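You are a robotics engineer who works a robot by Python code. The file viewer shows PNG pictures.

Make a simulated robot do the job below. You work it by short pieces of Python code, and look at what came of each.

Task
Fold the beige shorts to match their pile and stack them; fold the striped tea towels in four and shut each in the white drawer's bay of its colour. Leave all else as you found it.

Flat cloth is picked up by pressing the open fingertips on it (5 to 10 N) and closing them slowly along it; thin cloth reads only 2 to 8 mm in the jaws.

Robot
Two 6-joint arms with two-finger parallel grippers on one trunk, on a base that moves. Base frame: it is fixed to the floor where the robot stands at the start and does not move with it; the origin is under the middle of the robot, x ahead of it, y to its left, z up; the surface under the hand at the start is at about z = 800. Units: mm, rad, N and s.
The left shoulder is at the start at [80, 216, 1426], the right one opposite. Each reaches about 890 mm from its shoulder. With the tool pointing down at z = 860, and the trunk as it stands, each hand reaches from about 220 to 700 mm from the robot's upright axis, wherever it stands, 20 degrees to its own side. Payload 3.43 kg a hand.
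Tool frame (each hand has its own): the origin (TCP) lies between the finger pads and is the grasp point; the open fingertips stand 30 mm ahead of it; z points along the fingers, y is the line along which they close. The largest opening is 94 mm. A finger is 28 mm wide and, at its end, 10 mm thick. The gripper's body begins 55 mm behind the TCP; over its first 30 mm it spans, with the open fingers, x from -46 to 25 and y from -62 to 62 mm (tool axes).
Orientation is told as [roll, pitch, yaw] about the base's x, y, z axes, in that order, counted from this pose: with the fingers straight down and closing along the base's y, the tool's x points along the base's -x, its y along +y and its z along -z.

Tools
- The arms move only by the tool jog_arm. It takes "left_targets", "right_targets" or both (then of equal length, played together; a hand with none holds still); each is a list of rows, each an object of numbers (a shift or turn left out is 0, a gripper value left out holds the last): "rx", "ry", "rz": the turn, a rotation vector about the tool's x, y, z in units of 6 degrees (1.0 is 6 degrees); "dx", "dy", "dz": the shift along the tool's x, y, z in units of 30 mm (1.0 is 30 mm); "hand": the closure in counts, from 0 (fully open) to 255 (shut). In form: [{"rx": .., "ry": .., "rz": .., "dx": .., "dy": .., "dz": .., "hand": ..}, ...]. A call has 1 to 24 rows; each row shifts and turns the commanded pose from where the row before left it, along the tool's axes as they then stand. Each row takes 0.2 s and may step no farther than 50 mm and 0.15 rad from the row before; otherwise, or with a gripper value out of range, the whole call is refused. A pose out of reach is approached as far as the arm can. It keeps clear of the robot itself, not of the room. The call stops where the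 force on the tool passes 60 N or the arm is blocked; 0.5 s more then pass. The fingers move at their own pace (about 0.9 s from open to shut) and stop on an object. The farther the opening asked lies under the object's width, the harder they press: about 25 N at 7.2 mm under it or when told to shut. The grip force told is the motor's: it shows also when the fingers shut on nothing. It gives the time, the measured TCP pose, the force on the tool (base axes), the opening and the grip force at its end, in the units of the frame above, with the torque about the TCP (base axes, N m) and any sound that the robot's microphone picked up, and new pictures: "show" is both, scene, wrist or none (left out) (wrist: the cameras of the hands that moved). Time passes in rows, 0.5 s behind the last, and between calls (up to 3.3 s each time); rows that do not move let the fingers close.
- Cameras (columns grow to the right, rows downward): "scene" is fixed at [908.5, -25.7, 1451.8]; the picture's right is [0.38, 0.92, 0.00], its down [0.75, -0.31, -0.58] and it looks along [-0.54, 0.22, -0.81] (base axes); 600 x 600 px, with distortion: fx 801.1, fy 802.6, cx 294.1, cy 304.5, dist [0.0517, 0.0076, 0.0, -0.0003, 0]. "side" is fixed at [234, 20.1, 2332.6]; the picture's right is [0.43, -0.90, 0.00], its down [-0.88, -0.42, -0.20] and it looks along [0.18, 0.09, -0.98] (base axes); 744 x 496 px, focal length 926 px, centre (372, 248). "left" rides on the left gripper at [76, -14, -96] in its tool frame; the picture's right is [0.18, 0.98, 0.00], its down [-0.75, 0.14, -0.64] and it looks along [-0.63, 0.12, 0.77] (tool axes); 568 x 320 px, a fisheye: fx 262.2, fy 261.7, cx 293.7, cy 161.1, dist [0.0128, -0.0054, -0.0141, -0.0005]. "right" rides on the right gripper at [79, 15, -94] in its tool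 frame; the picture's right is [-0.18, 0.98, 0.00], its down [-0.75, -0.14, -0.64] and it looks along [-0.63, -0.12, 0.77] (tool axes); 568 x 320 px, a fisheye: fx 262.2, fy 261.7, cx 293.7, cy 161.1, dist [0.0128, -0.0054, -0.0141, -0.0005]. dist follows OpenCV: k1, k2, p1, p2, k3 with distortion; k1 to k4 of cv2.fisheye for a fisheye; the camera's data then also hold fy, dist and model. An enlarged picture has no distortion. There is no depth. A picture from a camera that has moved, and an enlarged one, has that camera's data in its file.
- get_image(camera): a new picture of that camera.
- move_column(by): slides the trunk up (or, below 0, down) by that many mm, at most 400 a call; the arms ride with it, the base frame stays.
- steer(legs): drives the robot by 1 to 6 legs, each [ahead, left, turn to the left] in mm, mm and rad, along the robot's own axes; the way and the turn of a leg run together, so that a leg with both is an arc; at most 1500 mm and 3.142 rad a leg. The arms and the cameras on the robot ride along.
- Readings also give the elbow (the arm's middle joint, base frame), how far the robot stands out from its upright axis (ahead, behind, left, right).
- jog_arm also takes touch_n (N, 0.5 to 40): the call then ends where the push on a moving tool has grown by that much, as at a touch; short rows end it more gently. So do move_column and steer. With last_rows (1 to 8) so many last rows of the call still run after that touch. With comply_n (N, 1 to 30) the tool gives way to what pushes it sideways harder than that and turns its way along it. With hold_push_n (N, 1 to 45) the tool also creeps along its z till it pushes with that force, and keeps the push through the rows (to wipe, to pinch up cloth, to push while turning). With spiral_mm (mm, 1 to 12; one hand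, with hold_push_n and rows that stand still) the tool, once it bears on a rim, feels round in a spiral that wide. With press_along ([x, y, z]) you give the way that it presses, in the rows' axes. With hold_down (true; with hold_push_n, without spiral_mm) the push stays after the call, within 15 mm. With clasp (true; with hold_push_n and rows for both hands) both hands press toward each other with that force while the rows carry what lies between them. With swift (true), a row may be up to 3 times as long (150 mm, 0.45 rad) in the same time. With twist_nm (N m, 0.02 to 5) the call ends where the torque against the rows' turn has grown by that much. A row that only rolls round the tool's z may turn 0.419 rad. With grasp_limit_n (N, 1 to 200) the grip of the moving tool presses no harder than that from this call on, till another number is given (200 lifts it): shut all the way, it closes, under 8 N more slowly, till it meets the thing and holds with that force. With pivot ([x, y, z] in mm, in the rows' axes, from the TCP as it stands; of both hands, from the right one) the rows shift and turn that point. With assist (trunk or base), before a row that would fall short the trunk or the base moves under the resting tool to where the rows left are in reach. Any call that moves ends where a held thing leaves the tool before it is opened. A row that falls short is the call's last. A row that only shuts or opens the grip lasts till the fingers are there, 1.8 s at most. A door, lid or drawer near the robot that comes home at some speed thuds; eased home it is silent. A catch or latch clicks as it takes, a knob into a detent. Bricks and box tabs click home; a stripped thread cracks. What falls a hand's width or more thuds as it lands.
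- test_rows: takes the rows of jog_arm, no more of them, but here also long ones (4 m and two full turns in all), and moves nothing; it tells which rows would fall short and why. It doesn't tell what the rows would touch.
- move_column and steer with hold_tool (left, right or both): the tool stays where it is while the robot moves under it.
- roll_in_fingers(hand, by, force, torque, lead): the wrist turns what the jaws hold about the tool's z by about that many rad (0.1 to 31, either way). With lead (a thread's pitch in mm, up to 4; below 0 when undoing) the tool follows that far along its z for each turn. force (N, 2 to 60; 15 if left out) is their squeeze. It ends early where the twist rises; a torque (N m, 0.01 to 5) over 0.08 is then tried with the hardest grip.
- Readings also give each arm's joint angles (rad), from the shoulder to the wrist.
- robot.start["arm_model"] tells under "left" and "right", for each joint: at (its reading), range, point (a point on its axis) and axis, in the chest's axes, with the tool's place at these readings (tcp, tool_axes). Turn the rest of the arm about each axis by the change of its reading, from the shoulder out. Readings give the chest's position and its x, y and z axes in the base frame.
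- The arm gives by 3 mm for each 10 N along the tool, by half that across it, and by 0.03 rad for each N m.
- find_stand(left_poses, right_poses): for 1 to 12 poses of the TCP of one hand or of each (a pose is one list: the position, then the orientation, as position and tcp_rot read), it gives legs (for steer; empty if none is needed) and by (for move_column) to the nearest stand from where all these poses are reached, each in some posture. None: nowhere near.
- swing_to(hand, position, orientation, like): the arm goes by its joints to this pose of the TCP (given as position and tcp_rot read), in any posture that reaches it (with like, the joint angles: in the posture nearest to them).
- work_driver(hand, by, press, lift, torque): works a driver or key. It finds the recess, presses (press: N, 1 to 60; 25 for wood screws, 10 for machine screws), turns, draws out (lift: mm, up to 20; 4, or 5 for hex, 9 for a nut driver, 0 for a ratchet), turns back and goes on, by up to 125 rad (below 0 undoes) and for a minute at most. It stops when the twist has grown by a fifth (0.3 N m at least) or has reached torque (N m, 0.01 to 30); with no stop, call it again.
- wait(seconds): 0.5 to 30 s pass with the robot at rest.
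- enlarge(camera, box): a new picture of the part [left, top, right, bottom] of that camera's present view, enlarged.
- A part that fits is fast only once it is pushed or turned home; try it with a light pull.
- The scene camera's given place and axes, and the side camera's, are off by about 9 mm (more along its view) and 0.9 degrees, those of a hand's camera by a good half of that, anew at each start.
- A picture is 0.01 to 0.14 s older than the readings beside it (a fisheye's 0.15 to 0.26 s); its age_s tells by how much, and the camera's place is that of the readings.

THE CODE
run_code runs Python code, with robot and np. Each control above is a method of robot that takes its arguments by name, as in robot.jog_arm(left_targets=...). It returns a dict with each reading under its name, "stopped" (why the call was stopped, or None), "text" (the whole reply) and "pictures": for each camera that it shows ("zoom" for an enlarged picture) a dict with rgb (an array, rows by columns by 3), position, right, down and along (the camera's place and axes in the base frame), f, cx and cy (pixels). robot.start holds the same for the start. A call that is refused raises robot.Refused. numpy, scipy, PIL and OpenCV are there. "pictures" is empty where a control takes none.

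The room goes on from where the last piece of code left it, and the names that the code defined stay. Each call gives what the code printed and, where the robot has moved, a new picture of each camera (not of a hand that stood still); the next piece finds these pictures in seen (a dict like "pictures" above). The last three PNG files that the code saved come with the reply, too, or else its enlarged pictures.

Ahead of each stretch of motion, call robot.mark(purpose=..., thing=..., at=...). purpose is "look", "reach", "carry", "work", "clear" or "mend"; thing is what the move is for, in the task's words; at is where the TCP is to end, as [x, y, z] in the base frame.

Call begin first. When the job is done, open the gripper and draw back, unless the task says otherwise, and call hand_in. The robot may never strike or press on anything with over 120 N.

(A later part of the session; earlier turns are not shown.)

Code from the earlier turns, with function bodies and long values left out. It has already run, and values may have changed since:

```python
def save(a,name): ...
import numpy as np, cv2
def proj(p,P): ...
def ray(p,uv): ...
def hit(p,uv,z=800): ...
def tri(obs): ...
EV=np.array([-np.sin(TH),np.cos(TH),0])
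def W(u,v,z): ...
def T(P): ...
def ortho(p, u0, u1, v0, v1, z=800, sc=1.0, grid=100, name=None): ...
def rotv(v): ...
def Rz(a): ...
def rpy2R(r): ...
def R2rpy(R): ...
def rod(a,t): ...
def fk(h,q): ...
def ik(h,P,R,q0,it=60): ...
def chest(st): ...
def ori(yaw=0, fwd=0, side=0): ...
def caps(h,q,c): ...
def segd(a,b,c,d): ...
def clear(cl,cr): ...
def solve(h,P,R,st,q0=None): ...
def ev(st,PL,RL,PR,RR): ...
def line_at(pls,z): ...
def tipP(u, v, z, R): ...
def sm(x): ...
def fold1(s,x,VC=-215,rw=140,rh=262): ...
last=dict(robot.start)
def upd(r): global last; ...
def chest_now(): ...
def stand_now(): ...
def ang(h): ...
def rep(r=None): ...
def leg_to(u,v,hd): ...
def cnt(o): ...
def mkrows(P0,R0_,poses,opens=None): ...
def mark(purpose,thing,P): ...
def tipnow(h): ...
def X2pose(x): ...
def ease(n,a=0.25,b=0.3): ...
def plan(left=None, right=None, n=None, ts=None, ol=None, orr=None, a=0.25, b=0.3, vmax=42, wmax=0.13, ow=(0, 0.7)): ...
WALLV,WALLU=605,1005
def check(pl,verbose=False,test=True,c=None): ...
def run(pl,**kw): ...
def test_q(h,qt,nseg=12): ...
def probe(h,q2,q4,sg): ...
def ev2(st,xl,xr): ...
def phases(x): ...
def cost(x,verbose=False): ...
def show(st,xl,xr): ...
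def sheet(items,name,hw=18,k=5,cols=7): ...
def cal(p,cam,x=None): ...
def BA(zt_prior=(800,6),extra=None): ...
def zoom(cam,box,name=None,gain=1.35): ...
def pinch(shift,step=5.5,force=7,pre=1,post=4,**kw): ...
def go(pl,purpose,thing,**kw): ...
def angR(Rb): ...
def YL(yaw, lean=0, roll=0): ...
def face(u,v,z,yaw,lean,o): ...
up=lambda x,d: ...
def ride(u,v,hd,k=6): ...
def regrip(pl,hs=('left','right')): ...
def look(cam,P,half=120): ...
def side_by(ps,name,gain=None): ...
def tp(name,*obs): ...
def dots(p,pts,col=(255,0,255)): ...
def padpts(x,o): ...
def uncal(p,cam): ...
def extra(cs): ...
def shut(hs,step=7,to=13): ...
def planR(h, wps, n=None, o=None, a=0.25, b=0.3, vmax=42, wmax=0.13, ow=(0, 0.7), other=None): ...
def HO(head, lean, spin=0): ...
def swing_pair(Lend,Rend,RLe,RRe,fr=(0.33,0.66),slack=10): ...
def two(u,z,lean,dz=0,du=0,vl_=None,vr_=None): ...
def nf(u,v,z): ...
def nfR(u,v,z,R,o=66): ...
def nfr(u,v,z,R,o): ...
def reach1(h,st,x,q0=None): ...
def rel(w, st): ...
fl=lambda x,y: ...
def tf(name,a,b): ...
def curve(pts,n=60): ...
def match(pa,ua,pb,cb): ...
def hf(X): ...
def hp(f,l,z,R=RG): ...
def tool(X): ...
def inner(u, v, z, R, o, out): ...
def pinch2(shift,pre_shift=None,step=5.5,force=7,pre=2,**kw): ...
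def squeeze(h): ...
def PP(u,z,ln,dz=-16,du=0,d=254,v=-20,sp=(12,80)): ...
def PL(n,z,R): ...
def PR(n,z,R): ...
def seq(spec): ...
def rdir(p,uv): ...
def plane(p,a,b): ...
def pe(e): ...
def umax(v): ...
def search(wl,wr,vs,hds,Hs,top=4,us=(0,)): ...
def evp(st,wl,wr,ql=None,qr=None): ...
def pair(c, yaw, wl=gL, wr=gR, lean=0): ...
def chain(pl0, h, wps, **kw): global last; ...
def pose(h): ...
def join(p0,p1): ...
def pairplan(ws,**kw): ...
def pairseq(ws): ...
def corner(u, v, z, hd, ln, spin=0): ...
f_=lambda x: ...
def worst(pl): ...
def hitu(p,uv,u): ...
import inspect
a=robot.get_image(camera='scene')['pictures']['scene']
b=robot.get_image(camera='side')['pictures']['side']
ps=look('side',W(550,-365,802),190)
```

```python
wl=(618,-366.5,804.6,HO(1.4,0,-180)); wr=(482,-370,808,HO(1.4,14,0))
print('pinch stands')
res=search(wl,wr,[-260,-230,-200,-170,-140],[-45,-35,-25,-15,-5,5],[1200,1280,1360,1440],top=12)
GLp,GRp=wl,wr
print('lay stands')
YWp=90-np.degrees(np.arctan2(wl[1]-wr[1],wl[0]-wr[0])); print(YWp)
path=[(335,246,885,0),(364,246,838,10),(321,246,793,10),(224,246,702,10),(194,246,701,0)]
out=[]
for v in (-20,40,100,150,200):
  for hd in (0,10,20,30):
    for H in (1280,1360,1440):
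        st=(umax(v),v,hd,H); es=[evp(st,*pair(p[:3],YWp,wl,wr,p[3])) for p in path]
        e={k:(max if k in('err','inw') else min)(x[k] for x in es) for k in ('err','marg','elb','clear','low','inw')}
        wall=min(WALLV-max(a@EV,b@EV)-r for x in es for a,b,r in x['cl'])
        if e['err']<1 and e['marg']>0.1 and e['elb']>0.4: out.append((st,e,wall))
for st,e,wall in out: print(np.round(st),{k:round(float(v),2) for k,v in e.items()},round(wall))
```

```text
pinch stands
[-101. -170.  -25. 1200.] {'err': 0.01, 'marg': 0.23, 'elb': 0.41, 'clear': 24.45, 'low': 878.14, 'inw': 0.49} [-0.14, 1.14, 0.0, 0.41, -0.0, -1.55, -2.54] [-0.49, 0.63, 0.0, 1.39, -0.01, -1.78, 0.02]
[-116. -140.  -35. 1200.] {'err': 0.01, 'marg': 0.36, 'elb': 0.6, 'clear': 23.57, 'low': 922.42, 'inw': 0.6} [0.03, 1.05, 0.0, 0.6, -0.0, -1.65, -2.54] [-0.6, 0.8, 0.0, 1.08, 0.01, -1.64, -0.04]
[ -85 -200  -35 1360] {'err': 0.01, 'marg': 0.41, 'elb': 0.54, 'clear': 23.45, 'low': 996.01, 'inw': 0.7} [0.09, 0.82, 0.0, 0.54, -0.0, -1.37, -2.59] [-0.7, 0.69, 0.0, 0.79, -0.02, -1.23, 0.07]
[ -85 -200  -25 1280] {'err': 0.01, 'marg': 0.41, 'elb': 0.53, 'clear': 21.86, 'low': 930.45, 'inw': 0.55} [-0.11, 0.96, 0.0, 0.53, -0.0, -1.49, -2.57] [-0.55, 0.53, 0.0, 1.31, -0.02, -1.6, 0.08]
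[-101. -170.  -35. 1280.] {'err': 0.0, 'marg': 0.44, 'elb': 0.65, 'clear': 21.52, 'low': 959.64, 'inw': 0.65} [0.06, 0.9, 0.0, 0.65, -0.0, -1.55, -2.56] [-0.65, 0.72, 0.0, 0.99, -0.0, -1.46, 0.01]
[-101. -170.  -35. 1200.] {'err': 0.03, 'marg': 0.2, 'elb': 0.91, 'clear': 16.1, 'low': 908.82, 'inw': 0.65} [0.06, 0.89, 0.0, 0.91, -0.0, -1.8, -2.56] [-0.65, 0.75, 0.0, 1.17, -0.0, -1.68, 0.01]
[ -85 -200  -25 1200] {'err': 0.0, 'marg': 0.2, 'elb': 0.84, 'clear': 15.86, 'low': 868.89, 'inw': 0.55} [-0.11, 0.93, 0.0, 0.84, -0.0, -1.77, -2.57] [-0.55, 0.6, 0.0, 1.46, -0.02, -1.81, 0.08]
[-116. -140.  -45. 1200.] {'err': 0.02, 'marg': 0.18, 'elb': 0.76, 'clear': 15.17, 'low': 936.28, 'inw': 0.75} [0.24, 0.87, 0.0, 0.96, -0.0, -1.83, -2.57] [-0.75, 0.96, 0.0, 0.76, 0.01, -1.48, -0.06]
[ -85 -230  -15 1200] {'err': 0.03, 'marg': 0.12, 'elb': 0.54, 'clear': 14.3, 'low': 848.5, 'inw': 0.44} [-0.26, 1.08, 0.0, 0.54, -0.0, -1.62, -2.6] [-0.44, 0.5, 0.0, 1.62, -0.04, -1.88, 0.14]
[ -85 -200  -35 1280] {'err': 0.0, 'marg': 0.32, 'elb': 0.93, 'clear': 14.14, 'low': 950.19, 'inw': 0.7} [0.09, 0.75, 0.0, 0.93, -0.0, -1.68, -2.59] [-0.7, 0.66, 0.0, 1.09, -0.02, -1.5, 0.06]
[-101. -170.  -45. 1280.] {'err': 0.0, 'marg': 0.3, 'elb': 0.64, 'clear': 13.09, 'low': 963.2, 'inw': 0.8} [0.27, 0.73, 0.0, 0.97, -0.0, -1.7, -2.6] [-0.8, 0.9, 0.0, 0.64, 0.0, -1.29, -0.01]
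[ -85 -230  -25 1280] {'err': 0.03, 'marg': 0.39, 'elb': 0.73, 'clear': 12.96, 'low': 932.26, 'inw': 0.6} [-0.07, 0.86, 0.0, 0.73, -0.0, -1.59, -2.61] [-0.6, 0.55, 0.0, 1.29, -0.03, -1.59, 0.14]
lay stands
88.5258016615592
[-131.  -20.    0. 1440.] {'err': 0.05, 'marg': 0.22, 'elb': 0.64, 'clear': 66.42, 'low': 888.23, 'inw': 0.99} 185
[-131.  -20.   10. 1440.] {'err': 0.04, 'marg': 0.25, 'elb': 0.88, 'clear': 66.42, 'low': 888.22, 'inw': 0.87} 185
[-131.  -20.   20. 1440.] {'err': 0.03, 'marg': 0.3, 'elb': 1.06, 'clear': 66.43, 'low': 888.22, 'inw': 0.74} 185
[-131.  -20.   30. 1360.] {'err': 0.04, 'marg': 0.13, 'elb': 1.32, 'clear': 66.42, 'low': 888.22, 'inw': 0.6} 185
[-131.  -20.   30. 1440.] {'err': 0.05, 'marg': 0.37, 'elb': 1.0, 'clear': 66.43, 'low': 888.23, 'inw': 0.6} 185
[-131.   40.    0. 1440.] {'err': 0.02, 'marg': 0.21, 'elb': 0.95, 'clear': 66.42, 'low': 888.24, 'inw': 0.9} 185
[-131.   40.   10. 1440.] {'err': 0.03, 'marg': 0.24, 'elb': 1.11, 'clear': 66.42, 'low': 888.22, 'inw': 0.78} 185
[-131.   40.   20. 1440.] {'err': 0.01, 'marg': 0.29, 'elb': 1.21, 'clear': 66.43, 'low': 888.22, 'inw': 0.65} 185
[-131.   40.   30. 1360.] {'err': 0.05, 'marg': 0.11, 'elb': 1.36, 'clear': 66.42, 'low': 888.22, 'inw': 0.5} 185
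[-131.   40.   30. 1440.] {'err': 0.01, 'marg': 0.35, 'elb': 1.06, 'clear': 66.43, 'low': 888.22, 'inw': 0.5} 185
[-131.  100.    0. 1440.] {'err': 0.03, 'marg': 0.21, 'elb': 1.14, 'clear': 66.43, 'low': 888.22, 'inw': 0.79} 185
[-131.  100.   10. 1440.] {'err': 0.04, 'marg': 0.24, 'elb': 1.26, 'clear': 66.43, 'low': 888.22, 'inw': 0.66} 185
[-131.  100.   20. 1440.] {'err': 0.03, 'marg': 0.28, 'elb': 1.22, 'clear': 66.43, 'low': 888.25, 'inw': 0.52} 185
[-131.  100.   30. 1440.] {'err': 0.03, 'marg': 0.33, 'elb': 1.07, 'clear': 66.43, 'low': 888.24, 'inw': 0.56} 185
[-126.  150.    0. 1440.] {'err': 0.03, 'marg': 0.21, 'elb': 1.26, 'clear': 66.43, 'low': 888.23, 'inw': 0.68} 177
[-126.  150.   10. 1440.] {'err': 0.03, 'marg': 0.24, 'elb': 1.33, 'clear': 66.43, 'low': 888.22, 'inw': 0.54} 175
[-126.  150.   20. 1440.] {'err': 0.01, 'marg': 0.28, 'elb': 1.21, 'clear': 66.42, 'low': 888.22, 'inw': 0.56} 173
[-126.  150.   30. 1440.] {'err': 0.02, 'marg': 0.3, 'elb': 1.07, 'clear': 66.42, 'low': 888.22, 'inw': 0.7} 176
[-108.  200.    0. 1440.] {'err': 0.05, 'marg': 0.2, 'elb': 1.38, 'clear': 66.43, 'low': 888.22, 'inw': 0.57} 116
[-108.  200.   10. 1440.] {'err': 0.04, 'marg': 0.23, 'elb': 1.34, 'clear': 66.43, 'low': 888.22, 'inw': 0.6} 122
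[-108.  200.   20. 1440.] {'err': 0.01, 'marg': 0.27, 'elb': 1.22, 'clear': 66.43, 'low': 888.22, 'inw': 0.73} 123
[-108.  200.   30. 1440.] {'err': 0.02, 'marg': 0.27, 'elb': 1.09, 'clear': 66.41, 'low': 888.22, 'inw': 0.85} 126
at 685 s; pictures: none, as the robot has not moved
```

```python
for st in [(-88,-200,-33,1330),(-88,-200,-30,1300),(-88,-205,-32,1320),(-88,-210,-33,1340),(-88,-195,-35,1330)]:
    print(st,round(umax(st[1])),end=' '); pe(evp(st,wl,wr))
for st in [(-135,60,10,1480),(-135,100,10,1480),(-135,100,10,1500),(-135,120,5,1480)]:
    es=[evp(st,*pair(p[:3],YWp,wl,wr,p[3])) for p in path]
    print(st,{k:round(float((max if k in('err','inw') else min)(x[k] for x in es)),2) for k in ('err','marg','elb','clear','low','inw')})
ST=(-88,-200,-33,1330)
al=(618,-366.5,850,wl[3]); ar=(478,-370,854,wr[3])
a=rel(al,ST); b=rel(ar,ST); print(np.round(a[:3]),np.round(b[:3]))
pl=planR('left',[a],o=70,other=('right',[b],70))
check(pl); worst(pl)
```

```text
(-88, -200, -33, 1330) -85 {'err': 0.0, 'marg': 0.41, 'elb': 0.62, 'clear': 19.88, 'low': 981.22, 'inw': 0.67} [0.05, 0.83, 0.0, 0.62, -0.0, -1.45, -2.59] [-0.67, 0.65, 0.0, 0.96, -0.02, -1.36, 0.07]
(-88, -200, -30, 1300) -85 {'err': 0.0, 'marg': 0.42, 'elb': 0.65, 'clear': 19.26, 'low': 953.69, 'inw': 0.62} [-0.01, 0.87, 0.0, 0.65, -0.0, -1.52, -2.58] [-0.62, 0.6, 0.0, 1.13, -0.02, -1.49, 0.07]
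(-88, -205, -32, 1320) -85 {'err': 0.04, 'marg': 0.41, 'elb': 0.67, 'clear': 17.96, 'low': 971.88, 'inw': 0.66} [0.04, 0.82, 0.0, 0.67, -0.0, -1.49, -2.59] [-0.66, 0.63, 0.0, 1.02, -0.02, -1.4, 0.08]
(-88, -210, -33, 1340) -85 {'err': 0.0, 'marg': 0.4, 'elb': 0.62, 'clear': 18.24, 'low': 989.46, 'inw': 0.69} [0.06, 0.81, 0.0, 0.62, -0.0, -1.44, -2.6] [-0.69, 0.65, 0.0, 0.91, -0.02, -1.32, 0.09]
(-88, -195, -35, 1330) -85 {'err': 0.03, 'marg': 0.41, 'elb': 0.68, 'clear': 19.24, 'low': 986.34, 'inw': 0.69} [0.08, 0.8, 0.0, 0.68, -0.0, -1.48, -2.59] [-0.69, 0.68, 0.0, 0.9, -0.01, -1.33, 0.06]
(-135, 60, 10, 1480) {'err': 0.04, 'marg': 0.37, 'elb': 0.91, 'clear': 66.42, 'low': 888.25, 'inw': 0.73}
(-135, 100, 10, 1480) {'err': 0.04, 'marg': 0.37, 'elb': 1.03, 'clear': 66.43, 'low': 888.22, 'inw': 0.65}
(-135, 100, 10, 1500) {'err': 0.03, 'marg': 0.43, 'elb': 0.88, 'clear': 66.43, 'low': 888.22, 'inw': 0.65}
(-135, 120, 5, 1480) {'err': 0.05, 'marg': 0.35, 'elb': 1.01, 'clear': 66.43, 'low': 888.22, 'inw': 0.67}
[391. 299. 963.] [326. 174. 967.]
rows 10 step 40 turn 0.07 clear 18
  left {'err': 0.02, 'marg': 0.29, 'elbow': 0.84, 'wrist': 1.6, 'wallv': 202.68, 'wallu': 547.06, 'lowarm': 866.83, 'dq': 0.12} [0.05, 0.79, 0.0, 0.84, -0.0, -1.63, -2.59]
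  right {'err': 0.01, 'marg': 0.42, 'elbow': 1.13, 'wrist': 1.51, 'wallv': 391.03, 'wallu': 616.11, 'lowarm': 868.85, 'dq': 0.08} [-0.67, 0.63, 0.0, 1.13, -0.02, -1.51, 0.07]
  test: every row is in reach
0 74 (4, 4) Lel [ -71.   14. 1084.] Lwr [ 213.  151. 1030.] Rel [  98. -340. 1083.] Rwr [ 212.  -45. 1036.]
1 72 (4, 4) Lel [ -51.   25. 1089.] Lwr [ 232.  167. 1048.] Rel [ 105. -323. 1086.] Rwr [ 222.  -28. 1053.]
2 70 (4, 4) Lel [ -27.   39. 1097.] Lwr [ 256.  186. 1070.] Rel [ 114. -302. 1092.] Rwr [ 234.   -7. 1074.]
3 67 (2, 3) Lel [  -2.   54. 1108.] Lwr [ 280.  205. 1092.] Rel [ 124. -280. 1100.] Rwr [ 246.   15. 1095.]
4 57 (2, 3) Lel [  23.   70. 1121.] Lwr [ 303.  224. 1114.] Rel [ 134. -258. 1109.] Rwr [ 258.   36. 1116.]
5 47 (2, 3) Lel [  48.   86. 1139.] Lwr [ 326.  243. 1135.] Rel [ 144. -235. 1121.] Rwr [ 269.   58. 1136.]
6 37 (2, 3) Lel [  72.  102. 1160.] Lwr [ 349.  262. 1157.] Rel [ 154. -213. 1136.] Rwr [ 280.   81. 1157.]
7 27 (2, 3) Lel [  94.  118. 1185.] Lwr [ 370.  280. 1178.] Rel [ 164. -191. 1152.] Rwr [ 290.  102. 1176.]
8 20 (2, 3) Lel [ 111.  130. 1207.] Lwr [ 385.  294. 1192.] Rel [ 171. -175. 1166.] Rwr [ 298.  118. 1190.]
9 18 (2, 3) Lel [ 117.  134. 1216.] Lwr [ 391.  299. 1198.] Rel [ 174. -169. 1172.] Rwr [ 300.  124. 1195.]
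at 685 s; pictures: scene, side
```

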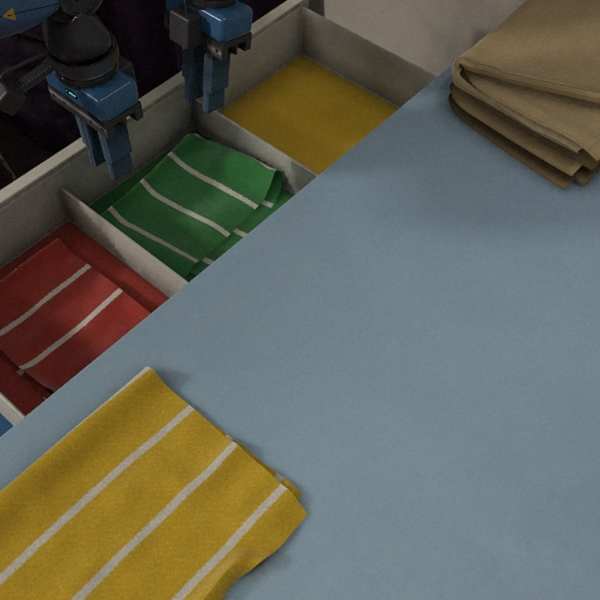

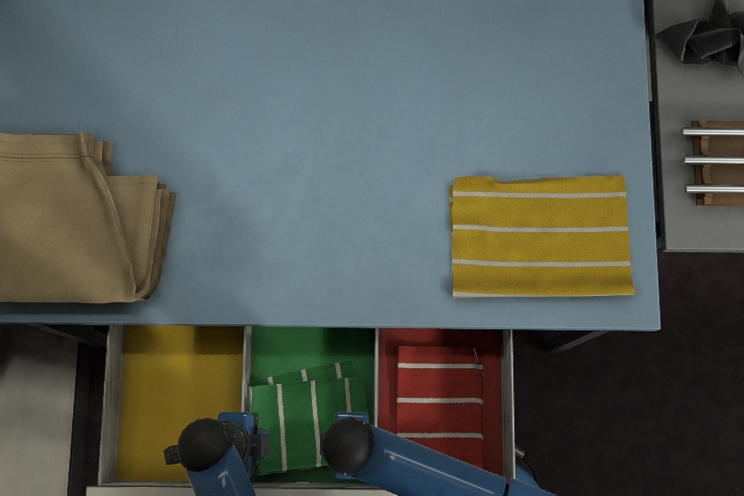

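```python
lg=leg_to(*ST[:3]); print(lg)
mark('reach','yellow striped tea towel',W(*al[:3])-30*al[3][:,2])
r=run(pl); rep(r)
lg=ride(*ST[:3])
```

```text
[5.632134455815498, 42.4486541406906, -1.0688995394258616]
stopped: None
t 687.6 stand u -95 v -240 hd 28.2 H 1443
left tip [391.9 297.8 961.9] ang [-117.7   -0.3   -0.3] F [-1.6  2.1  0.1] open 69.8 grip 0.1 q [0.047, 0.803, 0.0, 0.82, 0.002, -1.628, -2.594]
right tip [325.8 175.4 966.7] ang [63.5  6.6 12.3] F [-2.4 -1.9 -0.1] open 70.6 grip 0.1 q [-0.674, 0.634, 0.0, 1.124, -0.023, -1.515, 0.068]
[ -97. -233.   18.] [478. 210. 962.] 296 462 [391. 101. 967.] 456 558
[ -97. -226.    8.] [546. 108. 962.] 406 381 [442.  17. 967.] 534 513
[ -97. -219.   -2.] [596.  -4. 962.] 528 321 [477. -76. 967.] 620 485
[ -95. -212.  -13.] [ 625. -124.  962.] 572 284 [ 495. -173.  967.] 712 474
[ -92. -206.  -23.] [ 632. -246.  962.] 591 270 [ 496. -272.  967.] 805 480
[ -88. -200.  -33.] [ 618. -368.  962.] 616 281 [ 479. -369.  967.] 899 502
at 688 s; pictures: scene, right, left, side
```

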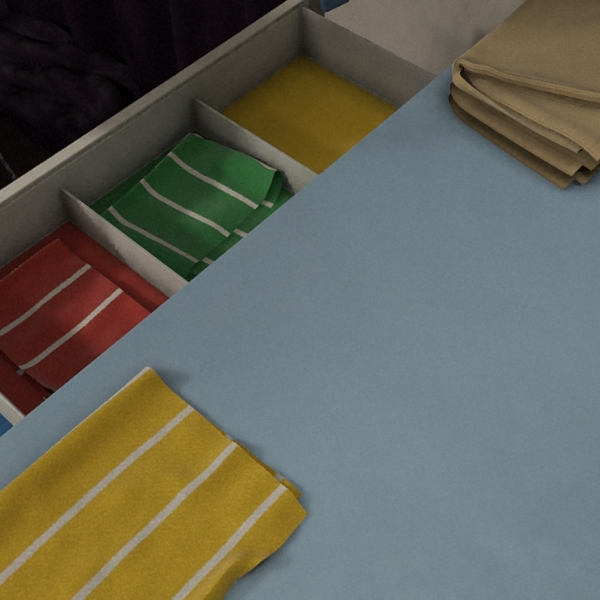

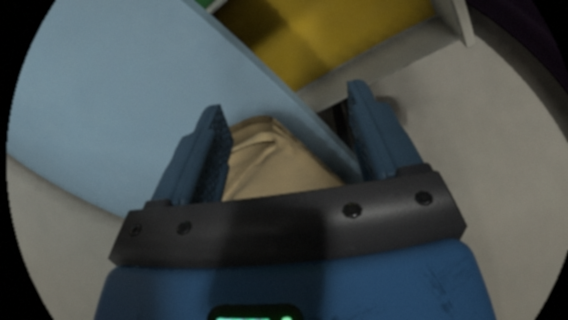

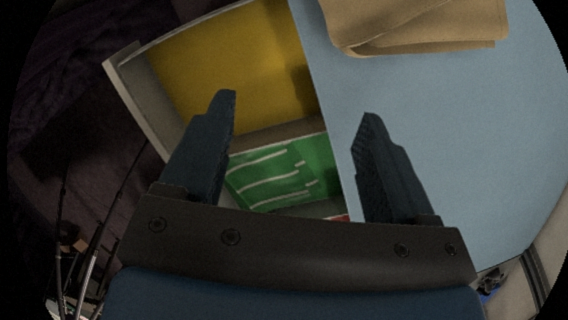

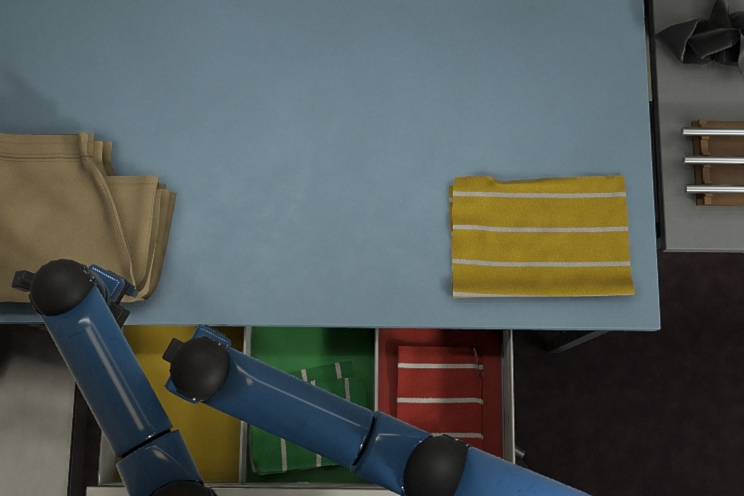

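```python
r=upd(robot.steer(legs=[lg])); rep(r)
if not r.get('stopped'):
    r=upd(robot.move_column(by=float(1330-stand_now()[3]))); rep(r)
```

```text
stopped: None
t 690.8 stand u -88 v -200 hd -33.4 H 1443
left tip [ 616.1 -372.4  961.9] ang [-179.3   -0.     0.2] F [ 1.3  2.4 -0.6] open 69.8 grip 0.0 q [0.044, 0.796, 0.0, 0.834, -0.003, -1.63, -2.59]
right tip [ 477.5 -372.2  966.5] ang [ 1.2 13.9  0. ] F [-1.6  1.   0.2] open 70.6 grip 0.2 q [-0.674, 0.632, 0.0, 1.124, -0.023, -1.515, 0.068]
stopped: None
t 692.7 stand u -89 v -200 hd -33.3 H 1331
left tip [ 615.8 -372.5  849.7] ang [-179.3    0.1    0.2] F [-0.4  1.2  0.6] open 69.8 grip 0.1 q [0.044, 0.796, 0.0, 0.831, -0.003, -1.628, -2.59]
right tip [ 476.9 -371.5  853.9] ang [ 1.3 13.9  0. ] F [-1.9 -0.9  0.2] open 70.6 grip 0.0 q [-0.675, 0.632, 0.0, 1.124, -0.023, -1.513, 0.07]
at 693 s; pictures: scene, right, left, side
```

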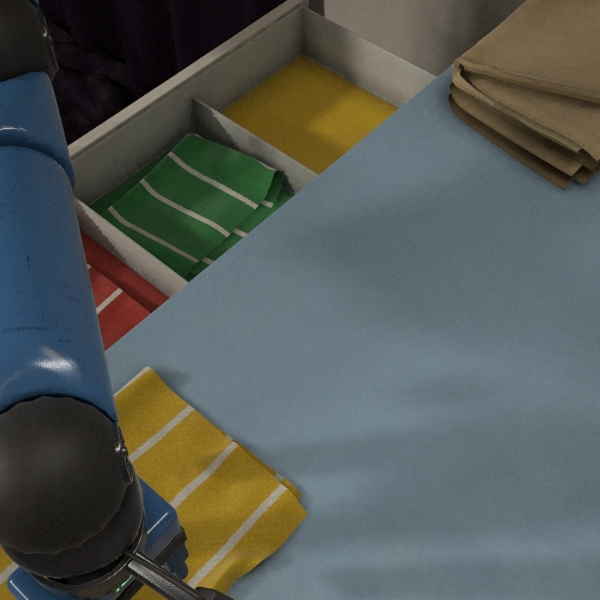

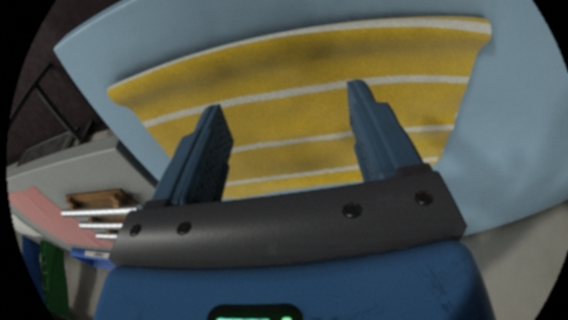

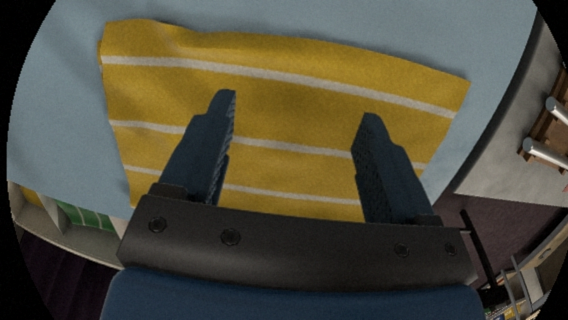

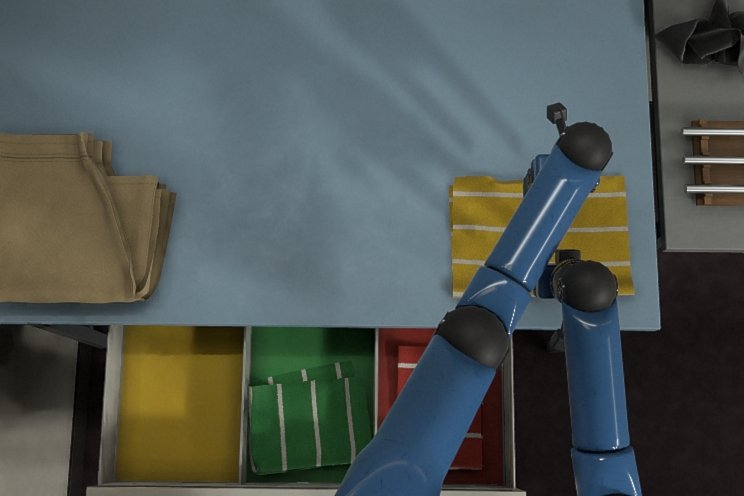

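```python
pL=cal(robot.get_image(camera='left')['pictures']['left'],'left'); pR=cal(robot.get_image(camera='right')['pictures']['right'],'right')
i1=ortho(pL,520,700,-560,-170,z=804,sc=2.2,grid=50); i2=ortho(pR,400,580,-560,-170,z=804,sc=2.2,grid=50)
save(np.clip(np.vstack([i1,i2])*1.2,0,255),'o.png')
```

```text
at 693 s; pictures: o.png
```

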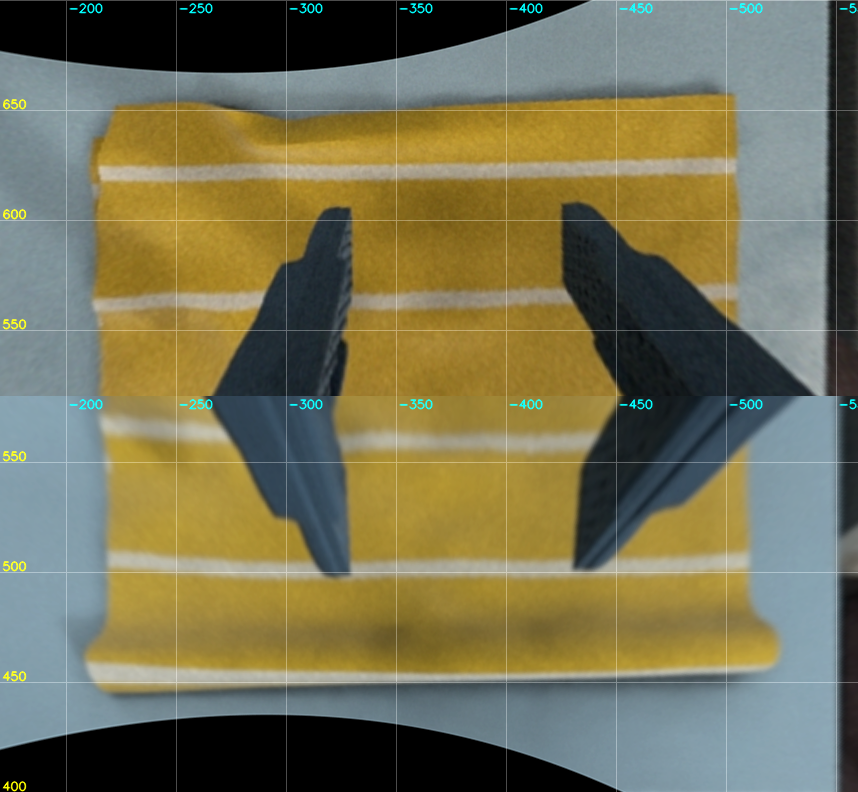

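```python
wl=(617,-366,804.6,HO(1.4,0,-180)); wr=(481,-369.5,808,HO(1.4,14,0))
pl=planR('left',[wl],n=6,other=('right',[wr],None),a=0.2,b=0.5)
r=go(pl,'reach','yellow striped tea towel',at='left')
pL=cal(robot.get_image(camera='left')['pictures']['left'],'left'); pR=cal(robot.get_image(camera='right')['pictures']['right'],'right')
side_by([pL,pR],'o.png')
```

```text
rows 6 step 10 turn 0.00 clear 14
  left {'err': 0.03, 'marg': 0.4, 'elbow': 0.64, 'wrist': 1.46, 'wallv': 616.54, 'wallu': 282.39, 'lowarm': 872.61, 'dq': 0.04} [0.06, 0.82, 0.0, 0.64, -0.0, -1.46, -2.59]
  right {'err': 0.02, 'marg': 0.51, 'elbow': 0.95, 'wrist': 1.35, 'wallv': 899.96, 'wallu': 499.65, 'lowarm': 874.73, 'dq': 0.04} [-0.68, 0.65, 0.0, 0.95, -0.02, -1.35, 0.07]
stopped: None
t 695.0 stand u -88 v -200 hd -33.3 H 1331
left tip [ 616.8 -365.7  803.9] ang [-178.7   -0.     0.2] F [0.8 1.6 1.6] open 69.8 grip 0.1 q [0.054, 0.817, 0.0, 0.649, -0.003, -1.466, -2.592]
right tip [ 480.7 -370.9  807.5] ang [ 1.3 13.9  0. ] F [-2.8  0.3  0.7] open 70.6 grip 0.1 q [-0.675, 0.648, 0.0, 0.951, -0.023, -1.358, 0.073]
at 695 s; pictures: scene, right, left, side, o.png
```

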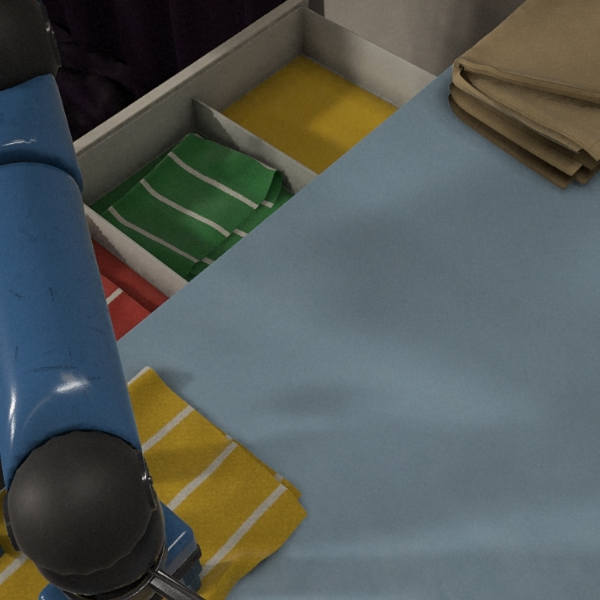

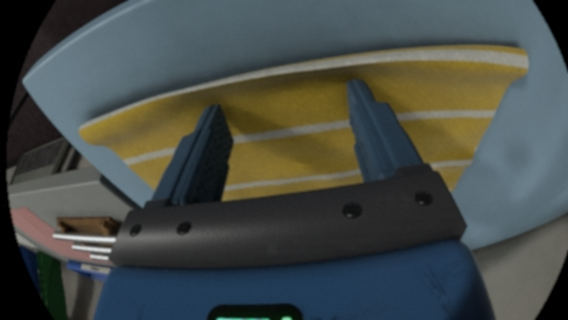

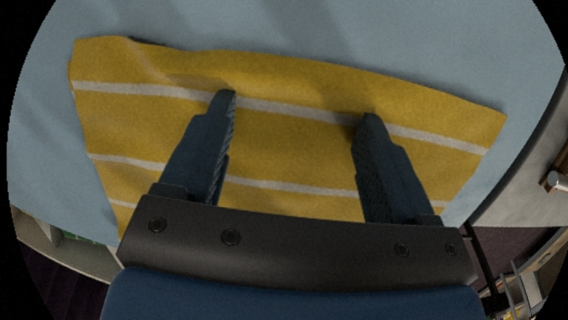

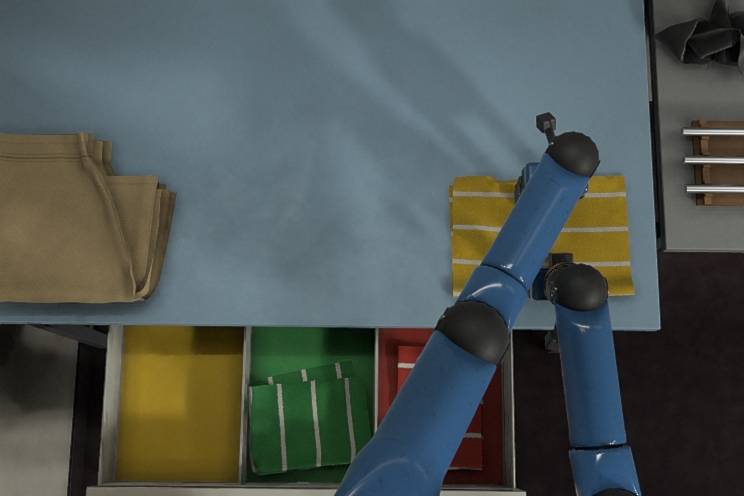

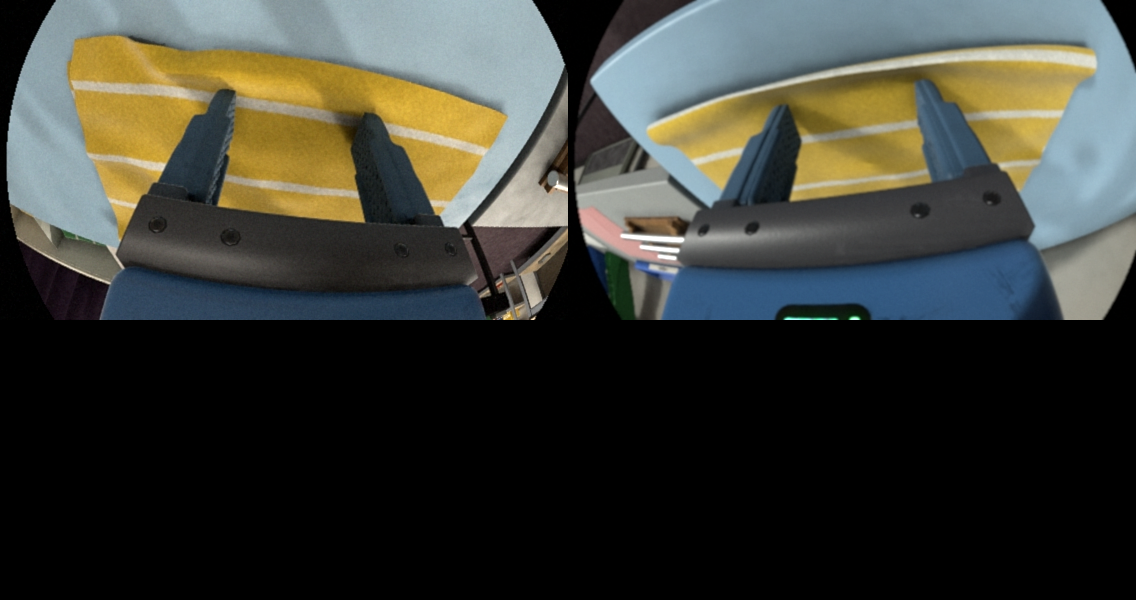

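```python
mark('reach','yellow striped tea towel',pose('left')[0])
r=pinch2({'left':(0,0),'right':(0,0)},force=6,pre=3); rep(r)
zl=zoom('left',[200,10,420,200]); zr=zoom('right',[180,10,400,200])
side_by([zl,zr],'o.png')
```

```text
stopped: None
t 701.3 stand u -89 v -200 hd -33.3 H 1331
left tip [ 617.  -365.6  802.4] ang [-178.7    0.2    0.2] F [-0.7  1.5  6.1] open 10.3 grip 24.5 q [0.054, 0.824, 0.0, 0.627, -0.003, -1.45, -2.592]
right tip [ 483.  -369.9  805.9] ang [ 1.4 14.4  0.5] F [-2.6  1.8  5.6] open 9.8 grip 22.2 q [-0.674, 0.654, 0.0, 0.932, -0.016, -1.335, 0.072]
at 701 s; pictures: scene, right, left, side, o.png
```

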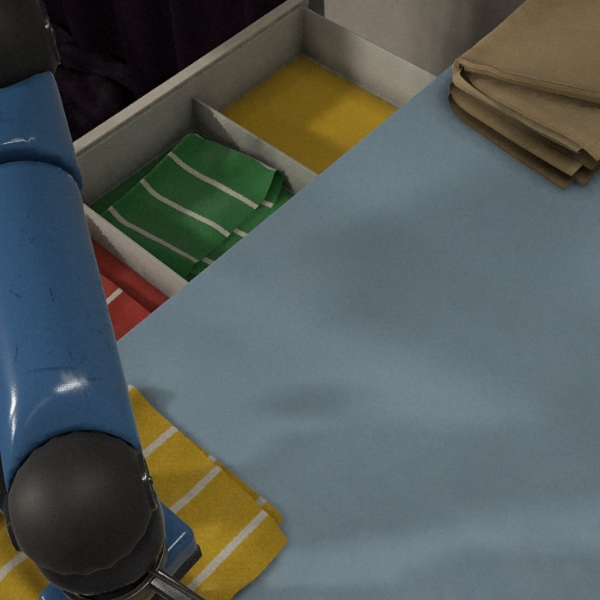

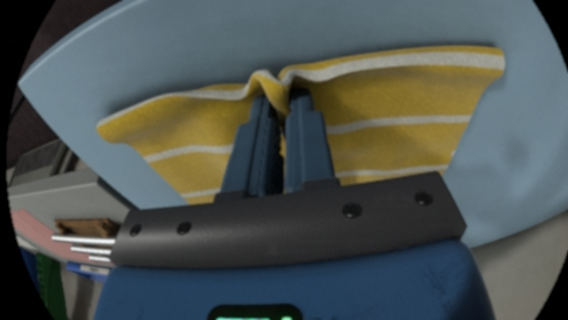

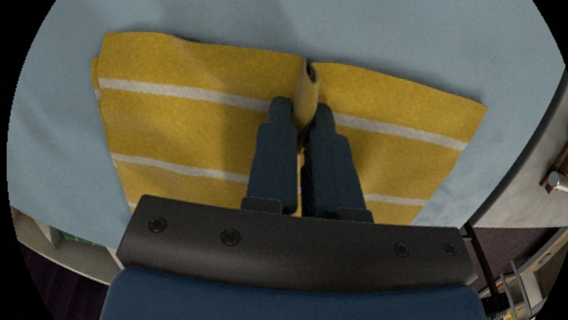

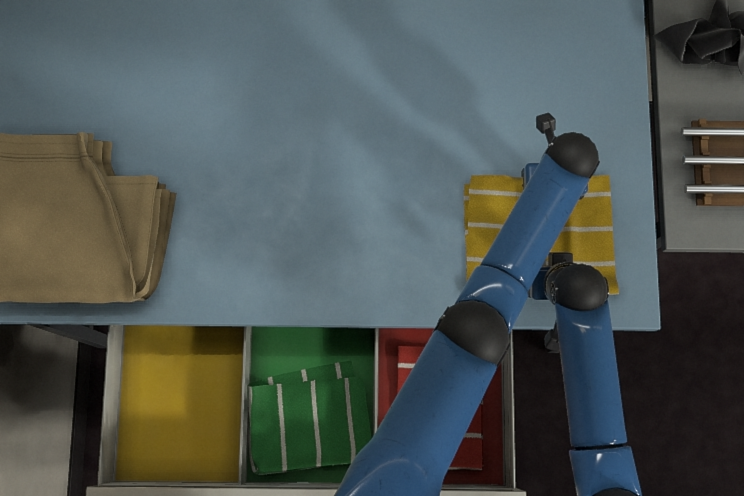

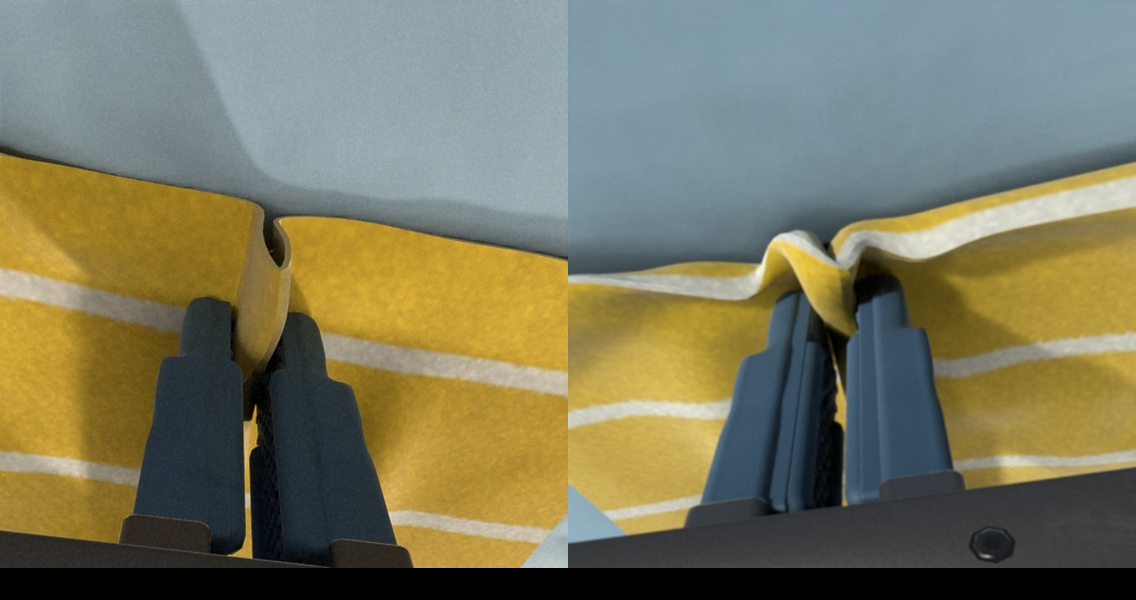

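```python
zl=zoom('left',[280,45,340,105]); zl2=zoom('left',[255,45,365,165])
side_by([zl,zl2],'o.png',gain=2.0)
pL=cal(robot.get_image(camera='left')['pictures']['left'],'left'); pR=cal(robot.get_image(camera='right')['pictures']['right'],'right')
ps=look('side',W(550,-365,802),190)
i1=ortho(ps,400,700,-560,-170,z=803,sc=2.5,grid=50,name='y1.png')
r=robot.jog_arm if False else None
print(last['left_opening'],last['right_opening'])
```

```text
10.3 9.8
at 701 s; pictures: o.png, y1.png
```

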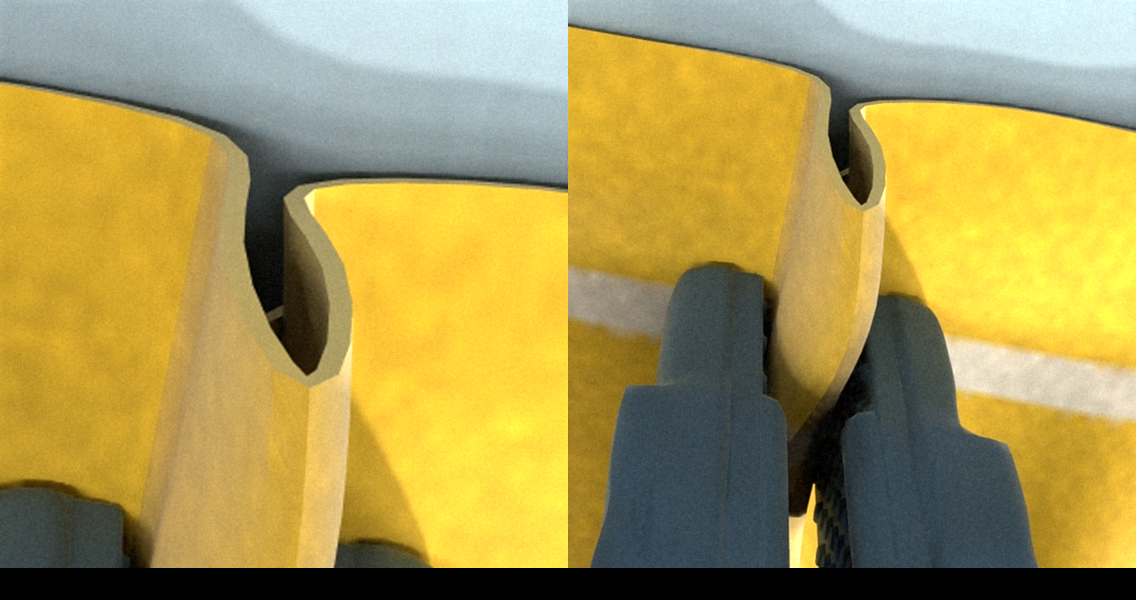

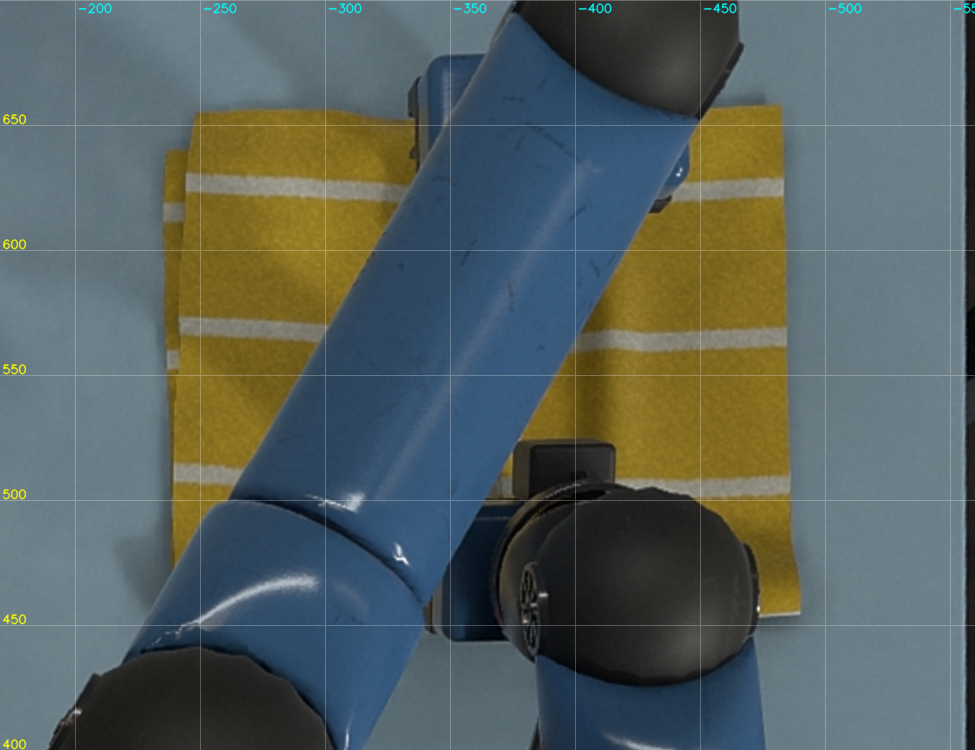

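```python
r=upd(robot.jog_arm(**{h+'_targets':[{'hand':cnt(last[h+'_opening']+3.3)},{'hand':255}] for h in ('left','right')})); rep(r)
zl=zoom('left',[255,45,365,165]); zr=zoom('right',[220,45,330,165])
side_by([zl,zr],'o.png',gain=1.6)
```

```text
stopped: None
t 703.8 stand u -89 v -200 hd -33.3 H 1330
left tip [ 617.4 -366.4  802.7] ang [-178.9    0.2    0.1] F [-0.   1.9  2.7] open 10.3 grip 21.2 q [0.054, 0.82, 0.0, 0.637, -0.003, -1.456, -2.592]
right tip [ 483.6 -370.3  805.9] ang [ 1.3 14.5  0.6] F [-2.   1.7  1. ] open 10.6 grip 23.4 q [-0.672, 0.651, 0.0, 0.937, -0.012, -1.337, 0.072]
at 704 s; pictures: scene, side, o.png
```

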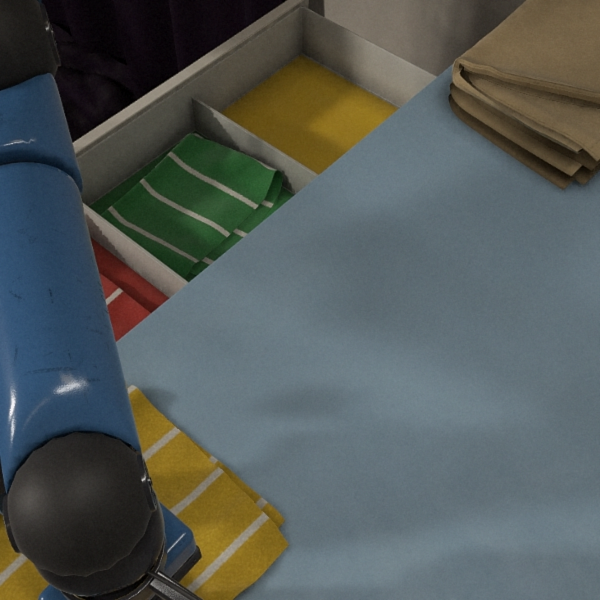

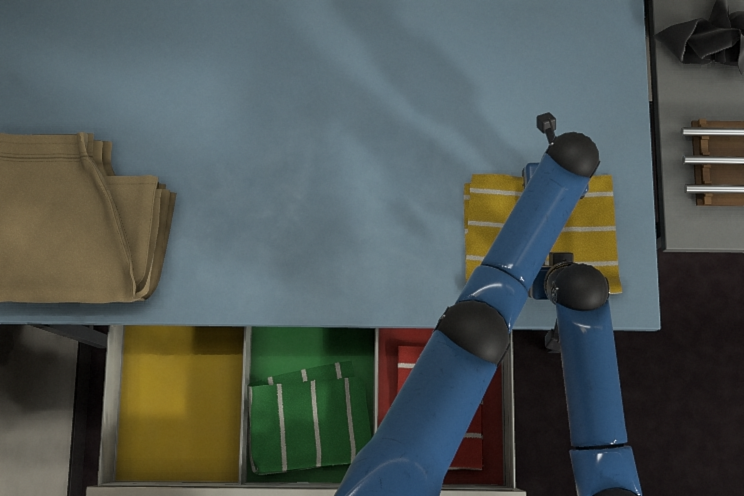

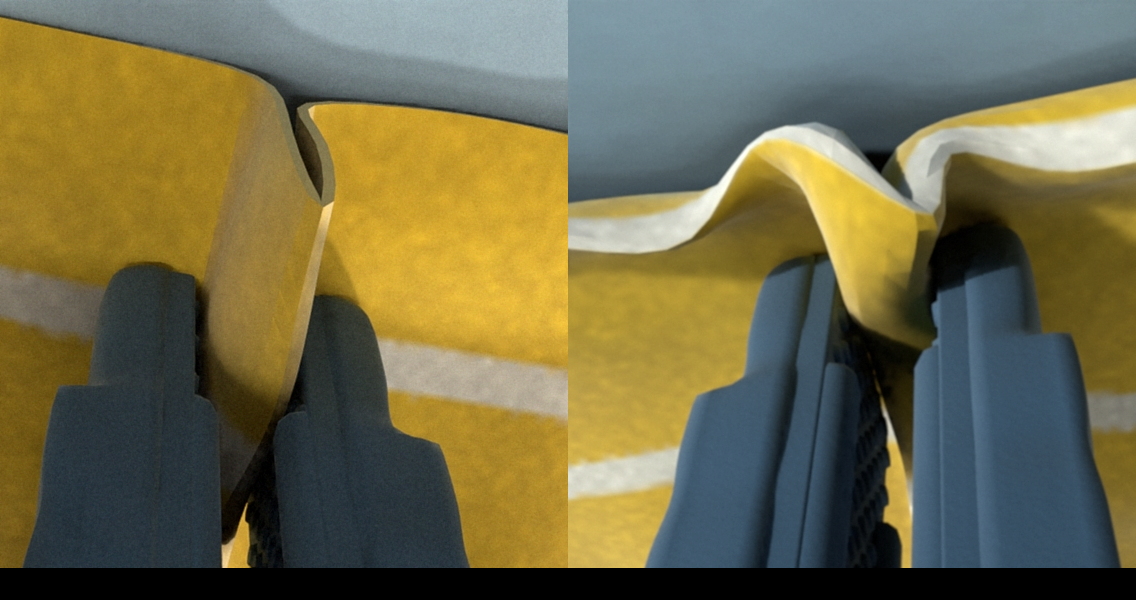

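```python
P=pose('left')[0]; mark('work','yellow striped tea towel',P+np.array([0,0,160]))
r=upd(robot.move_column(by=35)); rep(r)
zl=zoom('left',[200,10,420,200]); zr=zoom('right',[180,10,400,200])
side_by([zl,zr],'o.png',gain=1.6)
ps=look('side',W(550,-365,802),190)
i1=ortho(ps,400,700,-560,-170,z=803,sc=2.5,grid=50,name='y1.png')
```

```text
stopped: None
t 704.9 stand u -87 v -200 hd -33.3 H 1366
left tip [ 618.  -366.1  835.6] ang [-178.9    0.1    0.1] F [0.1 0.2 0.5] open 10.1 grip 20.6 q [0.054, 0.822, 0.0, 0.628, -0.003, -1.449, -2.594]
right tip [ 484.3 -369.9  839.5] ang [ 1.2 14.4  0.7] F [-2.6 -1.8 -1.5] open 10.6 grip 23.5 q [-0.674, 0.653, 0.0, 0.932, -0.012, -1.333, 0.073]
at 705 s; pictures: scene, right, left, side, o.png, y1.png
```

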